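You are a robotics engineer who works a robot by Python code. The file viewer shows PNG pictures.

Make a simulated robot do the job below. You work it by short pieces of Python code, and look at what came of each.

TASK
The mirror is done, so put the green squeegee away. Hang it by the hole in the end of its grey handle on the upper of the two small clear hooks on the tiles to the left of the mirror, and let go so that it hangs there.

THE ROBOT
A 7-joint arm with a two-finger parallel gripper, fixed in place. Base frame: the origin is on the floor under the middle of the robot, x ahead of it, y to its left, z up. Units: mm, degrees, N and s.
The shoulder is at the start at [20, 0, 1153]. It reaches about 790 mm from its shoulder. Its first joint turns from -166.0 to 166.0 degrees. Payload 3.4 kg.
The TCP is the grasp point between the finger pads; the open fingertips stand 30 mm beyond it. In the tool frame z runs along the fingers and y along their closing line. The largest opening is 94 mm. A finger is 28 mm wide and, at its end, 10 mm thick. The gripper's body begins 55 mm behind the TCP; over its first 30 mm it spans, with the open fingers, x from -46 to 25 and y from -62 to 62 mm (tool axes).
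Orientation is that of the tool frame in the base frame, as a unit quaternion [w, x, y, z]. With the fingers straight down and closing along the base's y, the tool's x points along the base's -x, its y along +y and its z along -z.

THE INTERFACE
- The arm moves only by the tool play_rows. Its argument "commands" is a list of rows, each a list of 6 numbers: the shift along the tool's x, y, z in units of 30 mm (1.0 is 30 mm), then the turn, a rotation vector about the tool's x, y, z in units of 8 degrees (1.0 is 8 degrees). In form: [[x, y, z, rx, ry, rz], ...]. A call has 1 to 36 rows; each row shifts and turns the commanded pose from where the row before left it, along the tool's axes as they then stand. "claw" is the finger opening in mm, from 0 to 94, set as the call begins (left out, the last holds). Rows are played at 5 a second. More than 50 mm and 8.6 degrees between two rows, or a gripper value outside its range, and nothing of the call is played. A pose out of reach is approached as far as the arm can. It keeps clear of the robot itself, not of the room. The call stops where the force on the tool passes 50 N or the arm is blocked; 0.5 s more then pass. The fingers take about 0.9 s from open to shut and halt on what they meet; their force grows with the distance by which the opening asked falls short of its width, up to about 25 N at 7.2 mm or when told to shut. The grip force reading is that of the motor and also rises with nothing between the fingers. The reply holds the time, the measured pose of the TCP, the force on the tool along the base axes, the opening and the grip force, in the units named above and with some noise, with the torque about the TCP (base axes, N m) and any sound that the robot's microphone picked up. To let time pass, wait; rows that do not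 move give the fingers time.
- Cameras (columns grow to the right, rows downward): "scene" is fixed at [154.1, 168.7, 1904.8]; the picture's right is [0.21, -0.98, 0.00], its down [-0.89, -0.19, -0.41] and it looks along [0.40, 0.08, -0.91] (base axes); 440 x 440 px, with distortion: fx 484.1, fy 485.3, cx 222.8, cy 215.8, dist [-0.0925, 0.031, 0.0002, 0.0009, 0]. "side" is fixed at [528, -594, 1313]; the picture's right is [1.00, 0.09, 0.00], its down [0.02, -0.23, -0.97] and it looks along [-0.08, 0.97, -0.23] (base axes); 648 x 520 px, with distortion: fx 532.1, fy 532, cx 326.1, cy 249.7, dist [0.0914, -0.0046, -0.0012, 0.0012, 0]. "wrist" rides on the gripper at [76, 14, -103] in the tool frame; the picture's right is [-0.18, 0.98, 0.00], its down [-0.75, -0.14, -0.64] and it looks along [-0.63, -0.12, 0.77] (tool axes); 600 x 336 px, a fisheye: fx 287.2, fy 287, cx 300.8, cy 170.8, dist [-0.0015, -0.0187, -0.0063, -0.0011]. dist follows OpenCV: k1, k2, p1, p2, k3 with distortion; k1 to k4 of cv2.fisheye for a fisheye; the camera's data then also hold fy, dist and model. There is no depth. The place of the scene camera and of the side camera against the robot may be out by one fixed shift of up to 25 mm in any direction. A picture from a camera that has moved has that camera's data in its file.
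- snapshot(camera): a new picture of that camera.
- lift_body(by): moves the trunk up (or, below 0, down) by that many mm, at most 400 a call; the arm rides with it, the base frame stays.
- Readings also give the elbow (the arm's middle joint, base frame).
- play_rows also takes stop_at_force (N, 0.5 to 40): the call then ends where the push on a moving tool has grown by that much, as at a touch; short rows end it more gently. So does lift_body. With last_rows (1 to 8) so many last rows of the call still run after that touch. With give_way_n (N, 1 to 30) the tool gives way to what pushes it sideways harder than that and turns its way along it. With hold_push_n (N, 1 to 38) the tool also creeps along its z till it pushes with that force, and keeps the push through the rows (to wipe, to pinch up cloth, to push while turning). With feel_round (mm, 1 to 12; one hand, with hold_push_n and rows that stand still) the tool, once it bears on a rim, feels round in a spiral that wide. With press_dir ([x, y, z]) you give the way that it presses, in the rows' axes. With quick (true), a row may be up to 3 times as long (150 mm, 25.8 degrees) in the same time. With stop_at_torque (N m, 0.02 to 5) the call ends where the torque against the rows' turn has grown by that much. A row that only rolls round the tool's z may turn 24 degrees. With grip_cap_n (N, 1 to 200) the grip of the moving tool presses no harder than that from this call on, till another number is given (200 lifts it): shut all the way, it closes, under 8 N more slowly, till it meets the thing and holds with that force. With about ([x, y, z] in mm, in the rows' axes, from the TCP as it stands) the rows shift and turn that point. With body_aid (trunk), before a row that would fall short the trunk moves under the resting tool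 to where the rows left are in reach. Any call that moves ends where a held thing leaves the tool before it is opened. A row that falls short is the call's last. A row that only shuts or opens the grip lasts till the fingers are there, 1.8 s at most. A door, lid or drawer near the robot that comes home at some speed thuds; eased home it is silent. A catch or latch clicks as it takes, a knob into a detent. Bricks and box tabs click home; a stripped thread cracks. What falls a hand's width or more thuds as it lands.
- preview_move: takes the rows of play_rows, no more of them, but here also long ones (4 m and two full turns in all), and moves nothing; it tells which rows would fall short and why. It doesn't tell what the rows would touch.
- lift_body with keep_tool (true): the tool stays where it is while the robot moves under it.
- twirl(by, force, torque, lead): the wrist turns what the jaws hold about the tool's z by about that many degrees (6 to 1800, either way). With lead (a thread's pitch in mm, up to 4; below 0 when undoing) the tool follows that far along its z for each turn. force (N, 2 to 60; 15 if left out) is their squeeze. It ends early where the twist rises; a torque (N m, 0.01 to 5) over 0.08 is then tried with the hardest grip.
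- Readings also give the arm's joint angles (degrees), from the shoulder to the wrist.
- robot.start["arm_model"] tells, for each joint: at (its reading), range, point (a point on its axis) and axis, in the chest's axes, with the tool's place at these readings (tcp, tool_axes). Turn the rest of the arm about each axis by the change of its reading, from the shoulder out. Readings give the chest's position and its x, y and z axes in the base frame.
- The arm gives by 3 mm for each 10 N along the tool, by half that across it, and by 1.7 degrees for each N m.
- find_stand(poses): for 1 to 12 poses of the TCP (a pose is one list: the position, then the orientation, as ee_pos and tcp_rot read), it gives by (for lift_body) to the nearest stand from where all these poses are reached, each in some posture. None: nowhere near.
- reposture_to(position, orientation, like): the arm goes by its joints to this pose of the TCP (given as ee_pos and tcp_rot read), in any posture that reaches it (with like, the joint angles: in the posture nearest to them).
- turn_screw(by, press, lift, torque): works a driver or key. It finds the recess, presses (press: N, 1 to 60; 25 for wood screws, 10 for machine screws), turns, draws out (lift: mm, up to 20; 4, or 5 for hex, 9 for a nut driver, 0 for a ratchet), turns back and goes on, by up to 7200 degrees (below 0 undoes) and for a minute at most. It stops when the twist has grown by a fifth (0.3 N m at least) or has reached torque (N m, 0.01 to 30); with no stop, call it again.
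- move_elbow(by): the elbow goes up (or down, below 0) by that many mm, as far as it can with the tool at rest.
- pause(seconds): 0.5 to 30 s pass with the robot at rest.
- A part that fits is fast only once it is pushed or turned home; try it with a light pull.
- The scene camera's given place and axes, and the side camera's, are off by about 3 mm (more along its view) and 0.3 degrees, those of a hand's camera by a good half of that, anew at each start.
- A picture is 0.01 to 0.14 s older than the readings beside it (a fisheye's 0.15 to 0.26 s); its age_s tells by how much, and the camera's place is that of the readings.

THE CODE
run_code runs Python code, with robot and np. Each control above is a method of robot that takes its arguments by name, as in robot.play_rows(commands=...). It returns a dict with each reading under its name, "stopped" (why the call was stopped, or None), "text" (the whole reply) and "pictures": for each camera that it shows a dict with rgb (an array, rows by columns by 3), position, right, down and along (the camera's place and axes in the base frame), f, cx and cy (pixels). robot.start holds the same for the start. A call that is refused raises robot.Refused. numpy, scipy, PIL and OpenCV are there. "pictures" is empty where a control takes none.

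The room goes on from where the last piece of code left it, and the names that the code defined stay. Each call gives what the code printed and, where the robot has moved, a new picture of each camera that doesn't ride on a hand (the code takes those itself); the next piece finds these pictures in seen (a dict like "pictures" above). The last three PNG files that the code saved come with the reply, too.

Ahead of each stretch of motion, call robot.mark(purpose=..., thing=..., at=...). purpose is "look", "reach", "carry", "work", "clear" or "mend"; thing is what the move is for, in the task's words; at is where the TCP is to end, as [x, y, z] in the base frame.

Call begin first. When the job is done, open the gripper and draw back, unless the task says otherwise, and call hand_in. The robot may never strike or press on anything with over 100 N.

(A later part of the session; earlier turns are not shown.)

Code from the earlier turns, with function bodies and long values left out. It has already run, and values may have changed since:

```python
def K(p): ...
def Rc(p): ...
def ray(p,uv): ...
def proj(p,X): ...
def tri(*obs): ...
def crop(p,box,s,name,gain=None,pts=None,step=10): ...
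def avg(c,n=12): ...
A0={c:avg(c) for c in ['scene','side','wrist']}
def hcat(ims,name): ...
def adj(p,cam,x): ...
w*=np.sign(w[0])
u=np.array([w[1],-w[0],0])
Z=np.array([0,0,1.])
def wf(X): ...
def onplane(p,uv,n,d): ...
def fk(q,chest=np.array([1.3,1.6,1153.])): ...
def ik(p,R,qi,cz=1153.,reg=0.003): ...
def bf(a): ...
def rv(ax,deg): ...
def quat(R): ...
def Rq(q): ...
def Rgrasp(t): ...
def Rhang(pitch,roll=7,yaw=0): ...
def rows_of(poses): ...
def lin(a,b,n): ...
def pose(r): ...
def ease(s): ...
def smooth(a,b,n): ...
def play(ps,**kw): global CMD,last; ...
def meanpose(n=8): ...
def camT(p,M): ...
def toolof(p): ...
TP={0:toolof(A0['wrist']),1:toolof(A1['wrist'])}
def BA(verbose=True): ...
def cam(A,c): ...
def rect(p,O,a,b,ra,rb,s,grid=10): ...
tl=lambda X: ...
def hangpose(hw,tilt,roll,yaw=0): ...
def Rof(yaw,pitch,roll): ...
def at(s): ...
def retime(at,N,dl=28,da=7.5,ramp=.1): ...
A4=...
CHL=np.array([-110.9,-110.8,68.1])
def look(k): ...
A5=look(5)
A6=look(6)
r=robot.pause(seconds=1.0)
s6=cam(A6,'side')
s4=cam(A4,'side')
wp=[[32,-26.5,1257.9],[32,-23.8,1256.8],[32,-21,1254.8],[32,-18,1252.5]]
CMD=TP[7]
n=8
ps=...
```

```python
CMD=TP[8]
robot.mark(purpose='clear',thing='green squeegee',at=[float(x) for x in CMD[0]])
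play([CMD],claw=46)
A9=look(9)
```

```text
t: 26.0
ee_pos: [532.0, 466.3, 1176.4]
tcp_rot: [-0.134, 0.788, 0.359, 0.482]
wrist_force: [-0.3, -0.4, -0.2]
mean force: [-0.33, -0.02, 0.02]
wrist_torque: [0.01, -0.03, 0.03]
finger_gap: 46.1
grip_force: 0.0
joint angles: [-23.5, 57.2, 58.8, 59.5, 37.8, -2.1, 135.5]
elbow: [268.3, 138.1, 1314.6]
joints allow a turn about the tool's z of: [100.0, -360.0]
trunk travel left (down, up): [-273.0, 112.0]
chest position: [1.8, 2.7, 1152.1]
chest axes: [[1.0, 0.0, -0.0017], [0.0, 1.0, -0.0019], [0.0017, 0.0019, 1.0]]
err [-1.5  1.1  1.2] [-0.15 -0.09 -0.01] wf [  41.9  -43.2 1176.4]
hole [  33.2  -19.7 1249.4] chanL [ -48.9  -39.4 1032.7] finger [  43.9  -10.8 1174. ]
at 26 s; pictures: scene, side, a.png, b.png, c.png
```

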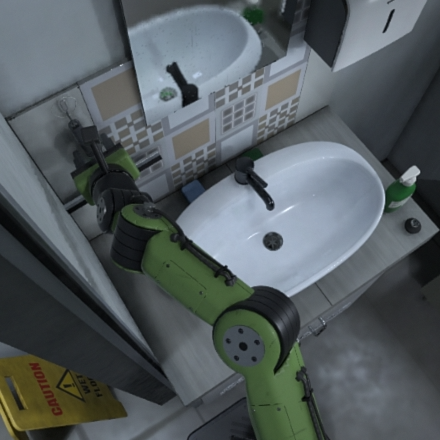

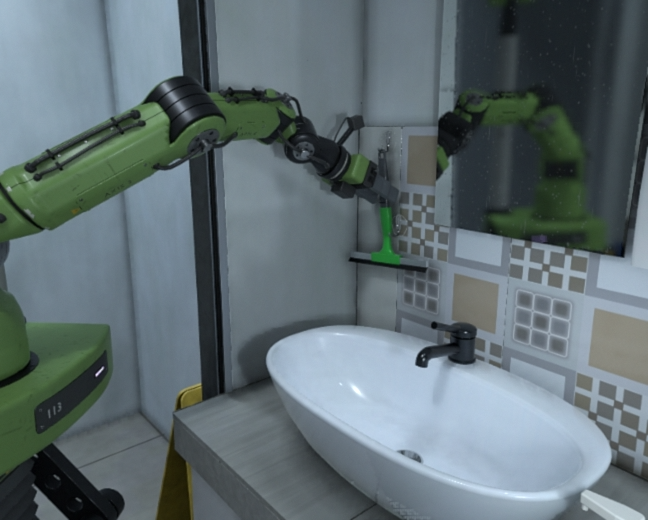

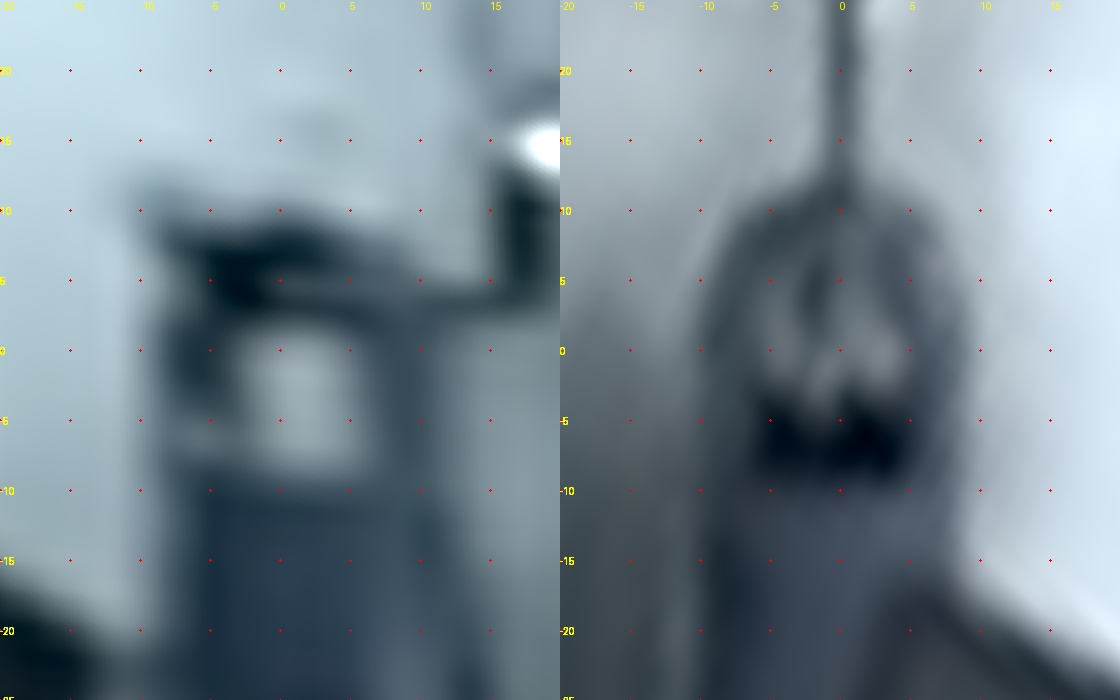

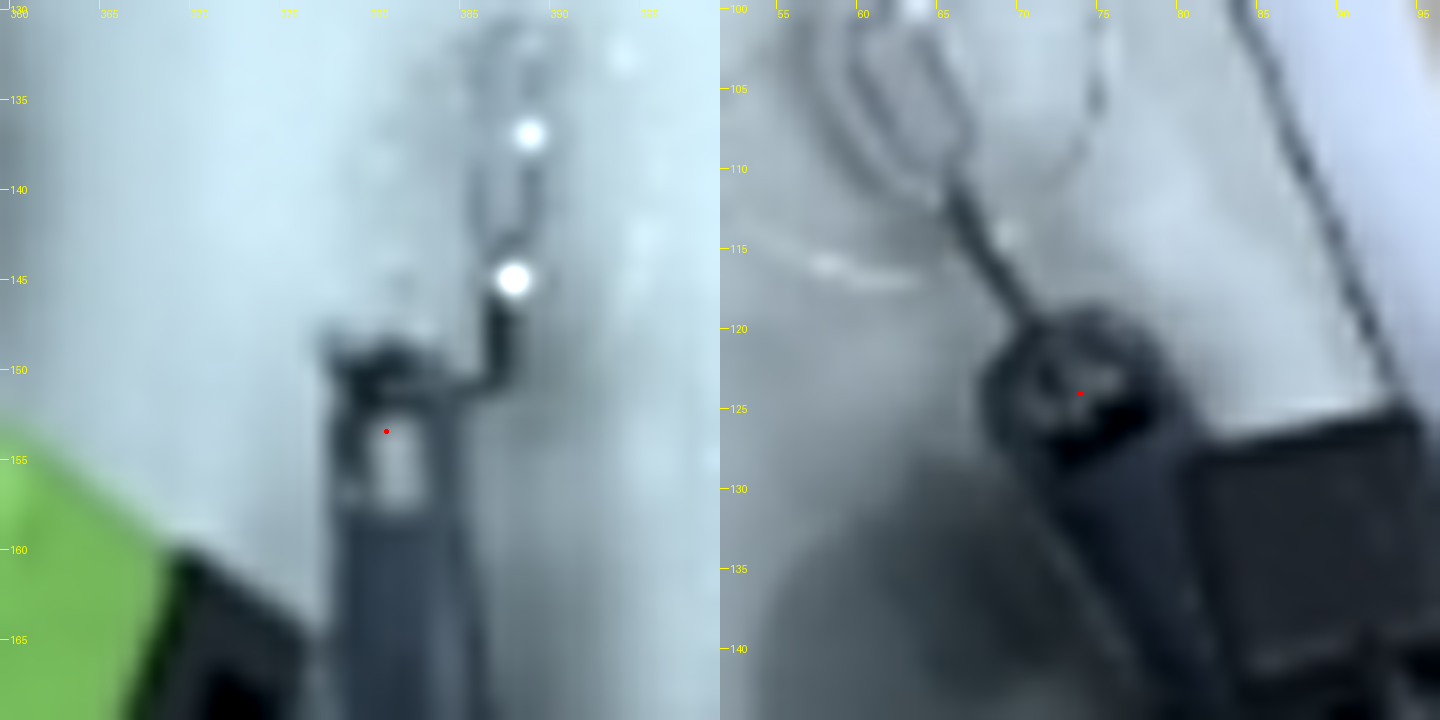

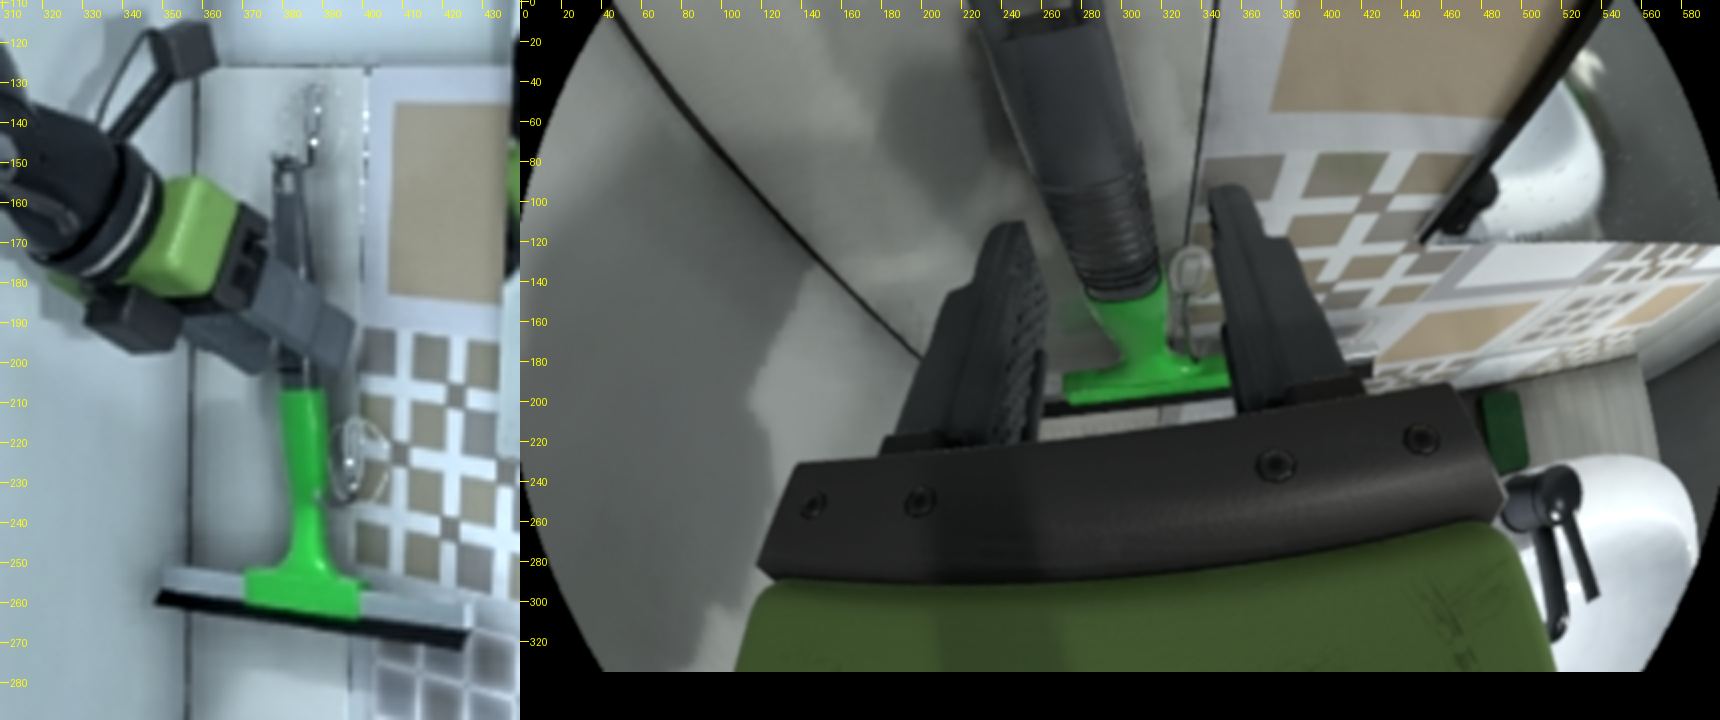

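```python
CMD=TP[9];p,R=CMD;n=10
ps=[(p-w*160*ease(i/n)+Z*35*ease(i/n)+u*45*ease(i/n)**2,R) for i in range(1,n+1)]
pv=robot.preview_move(commands=rows_of([CMD]+ps))['text'];print(pv)
if pv.startswith('every'):
    robot.mark(purpose='clear',thing='green squeegee',at=[float(x) for x in ps[-1][0]])
    play(ps,claw=94)
    A10={c:avg(c,12) for c in ['scene','side','wrist']}
    hcat([crop(A10['side'],(335,120,440,285),6,None,1),crop(A10['scene'],(40,85,180,225),7,None,1)],'a.png')
    crop(A10['wrist'],(0,0,600,336),3,'b.png',1,None,20)
```

```text
every row is in reach
t: 28.9
ee_pos: [450.0, 321.6, 1210.2]
tcp_rot: [-0.137, 0.788, 0.358, 0.483]
wrist_force: [-0.3, -0.6, -0.3]
wrist_torque: [-0.02, -0.01, 0.0]
finger_gap: 93.6
grip_force: 0.1
joint angles: [11.4, 35.4, 75.1, 109.4, 32.5, -11.2, 154.6]
elbow: [215.3, -4.6, 1412.3]
joints allow a turn about the tool's z of: [20.0, -330.0]
trunk travel left (down, up): [-273.0, 112.0]
chest position: [2.0, 1.0, 1153.0]
chest axes: [[1.0, 0.0, -0.0013], [0.0, 1.0, -0.0012], [0.0013, 0.0012, 1.0]]
err [-1.1  0.7 -1.2] [0.15 0.14 0.03] wf [  87.3 -203.2 1210.2]
at 29 s; pictures: scene, side, a.png, b.png
```

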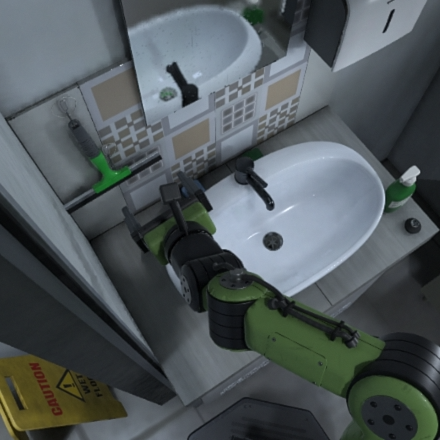

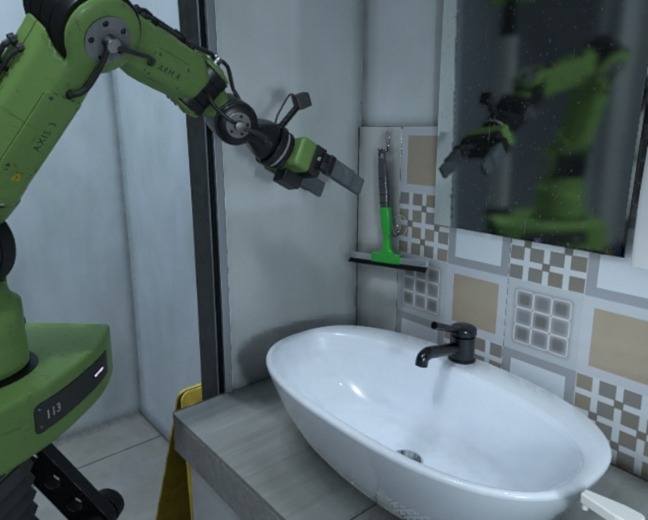

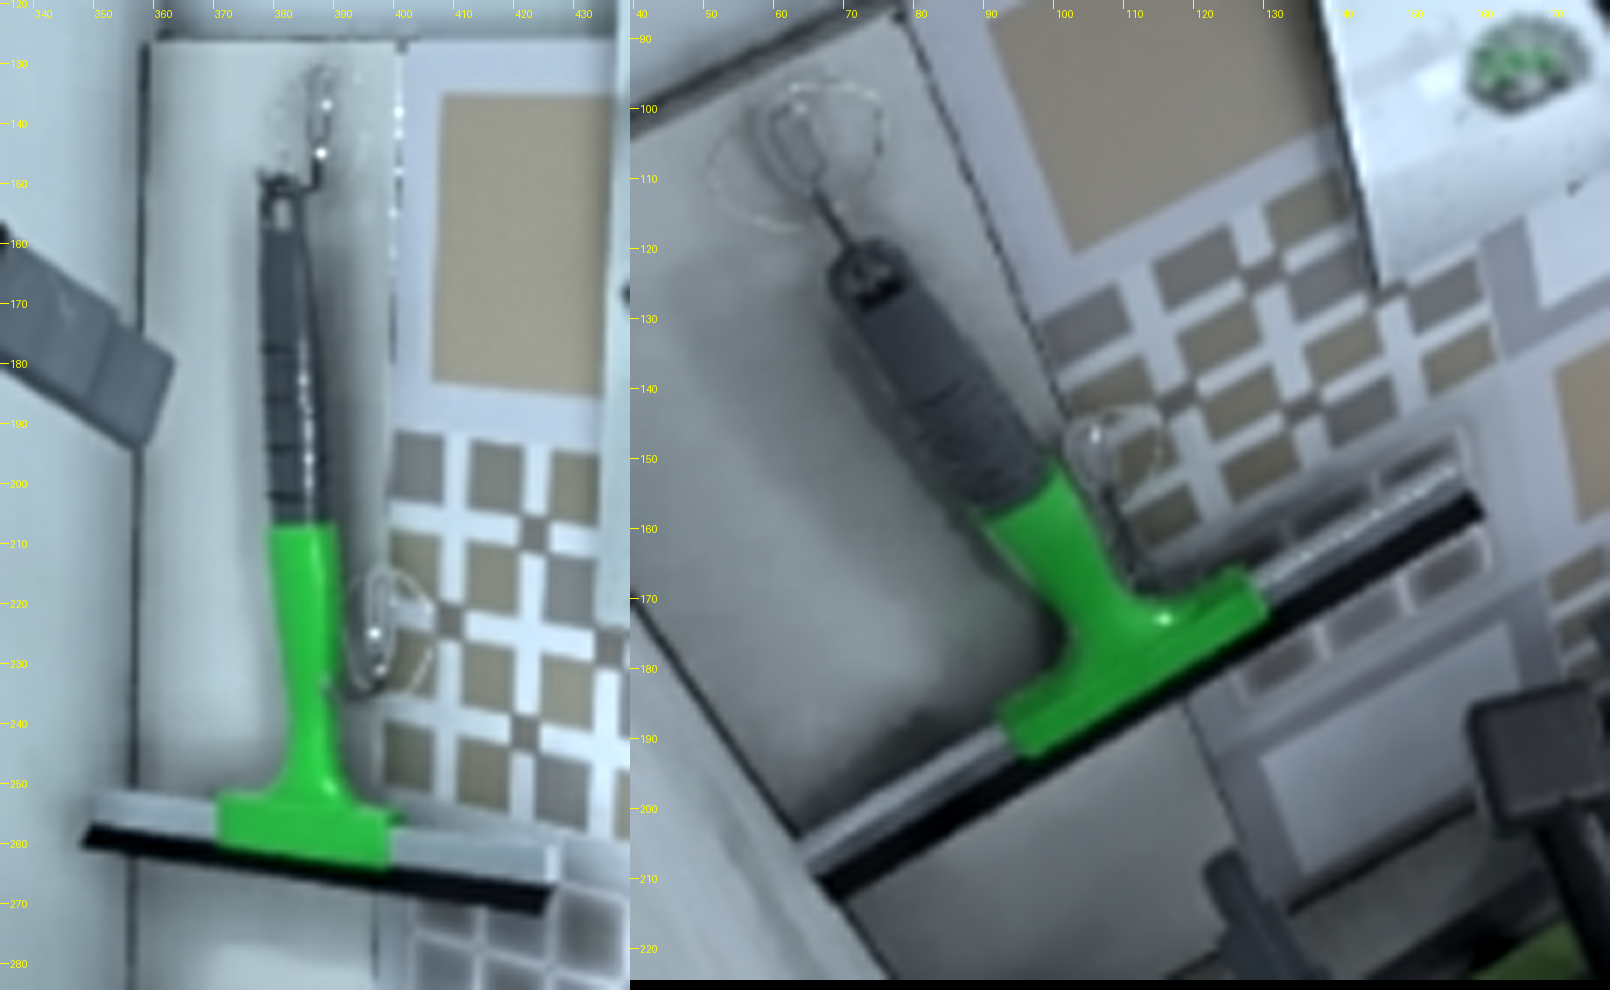

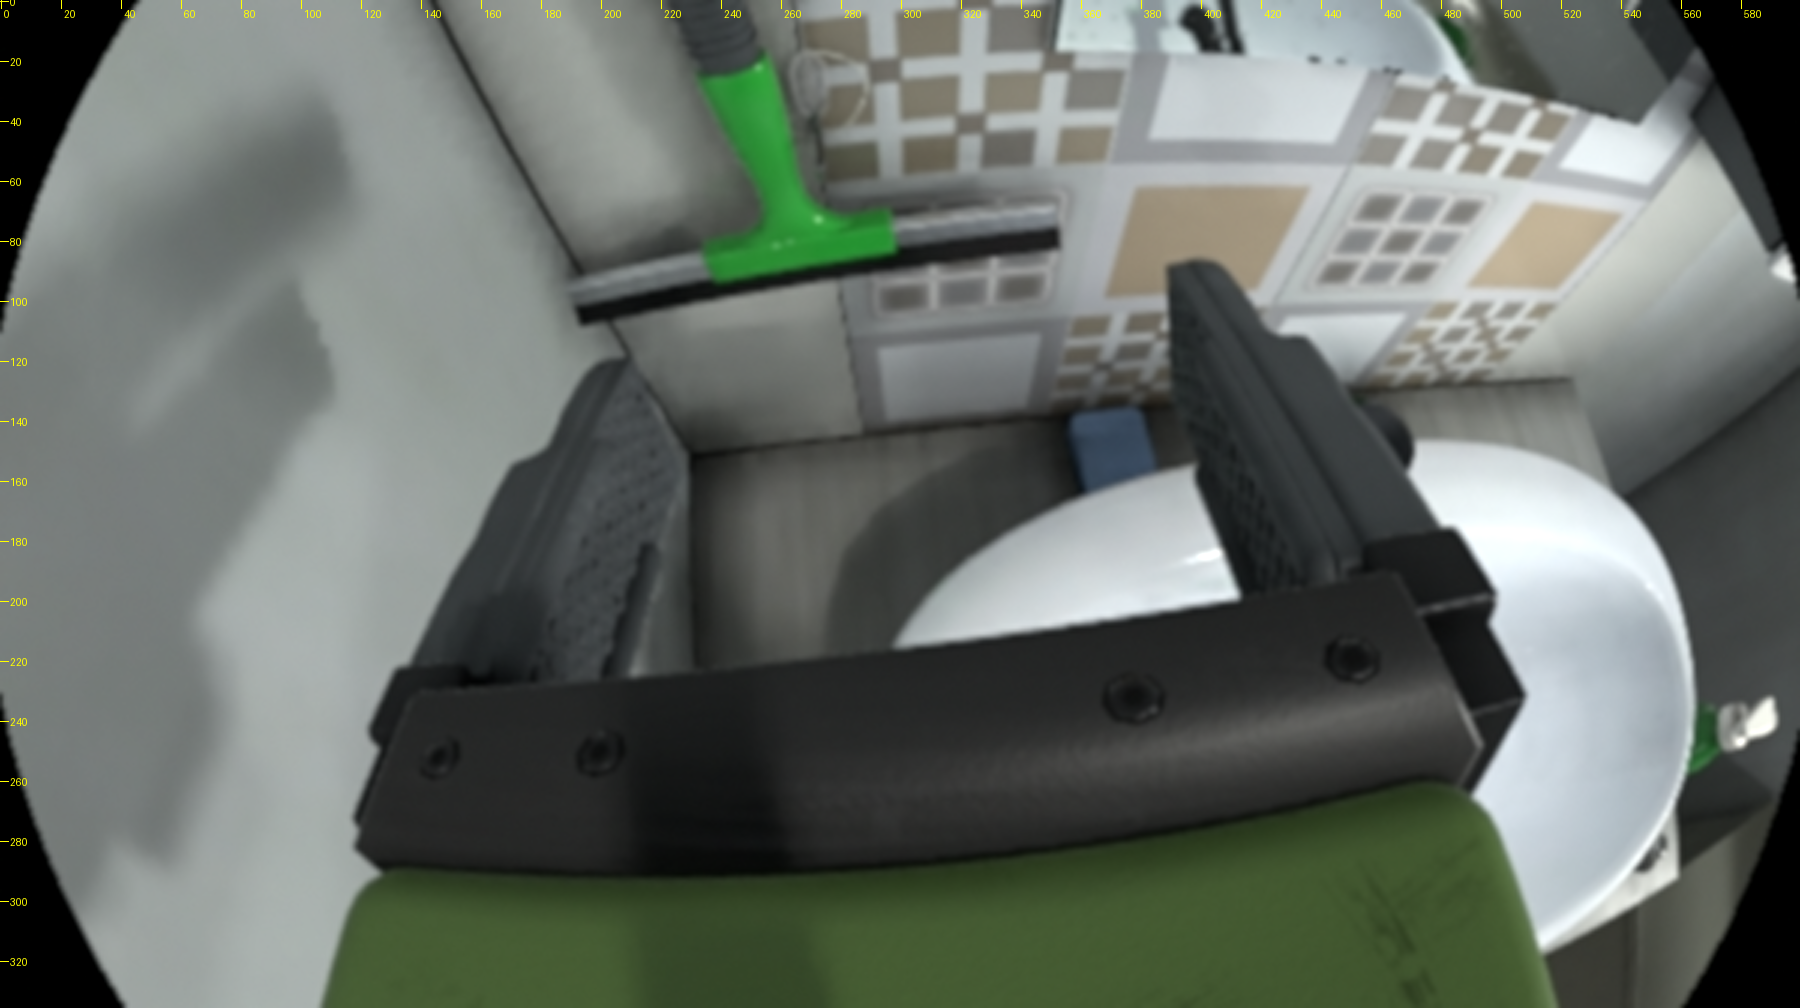

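Request:
hand_in()

```text
Handed in.
```

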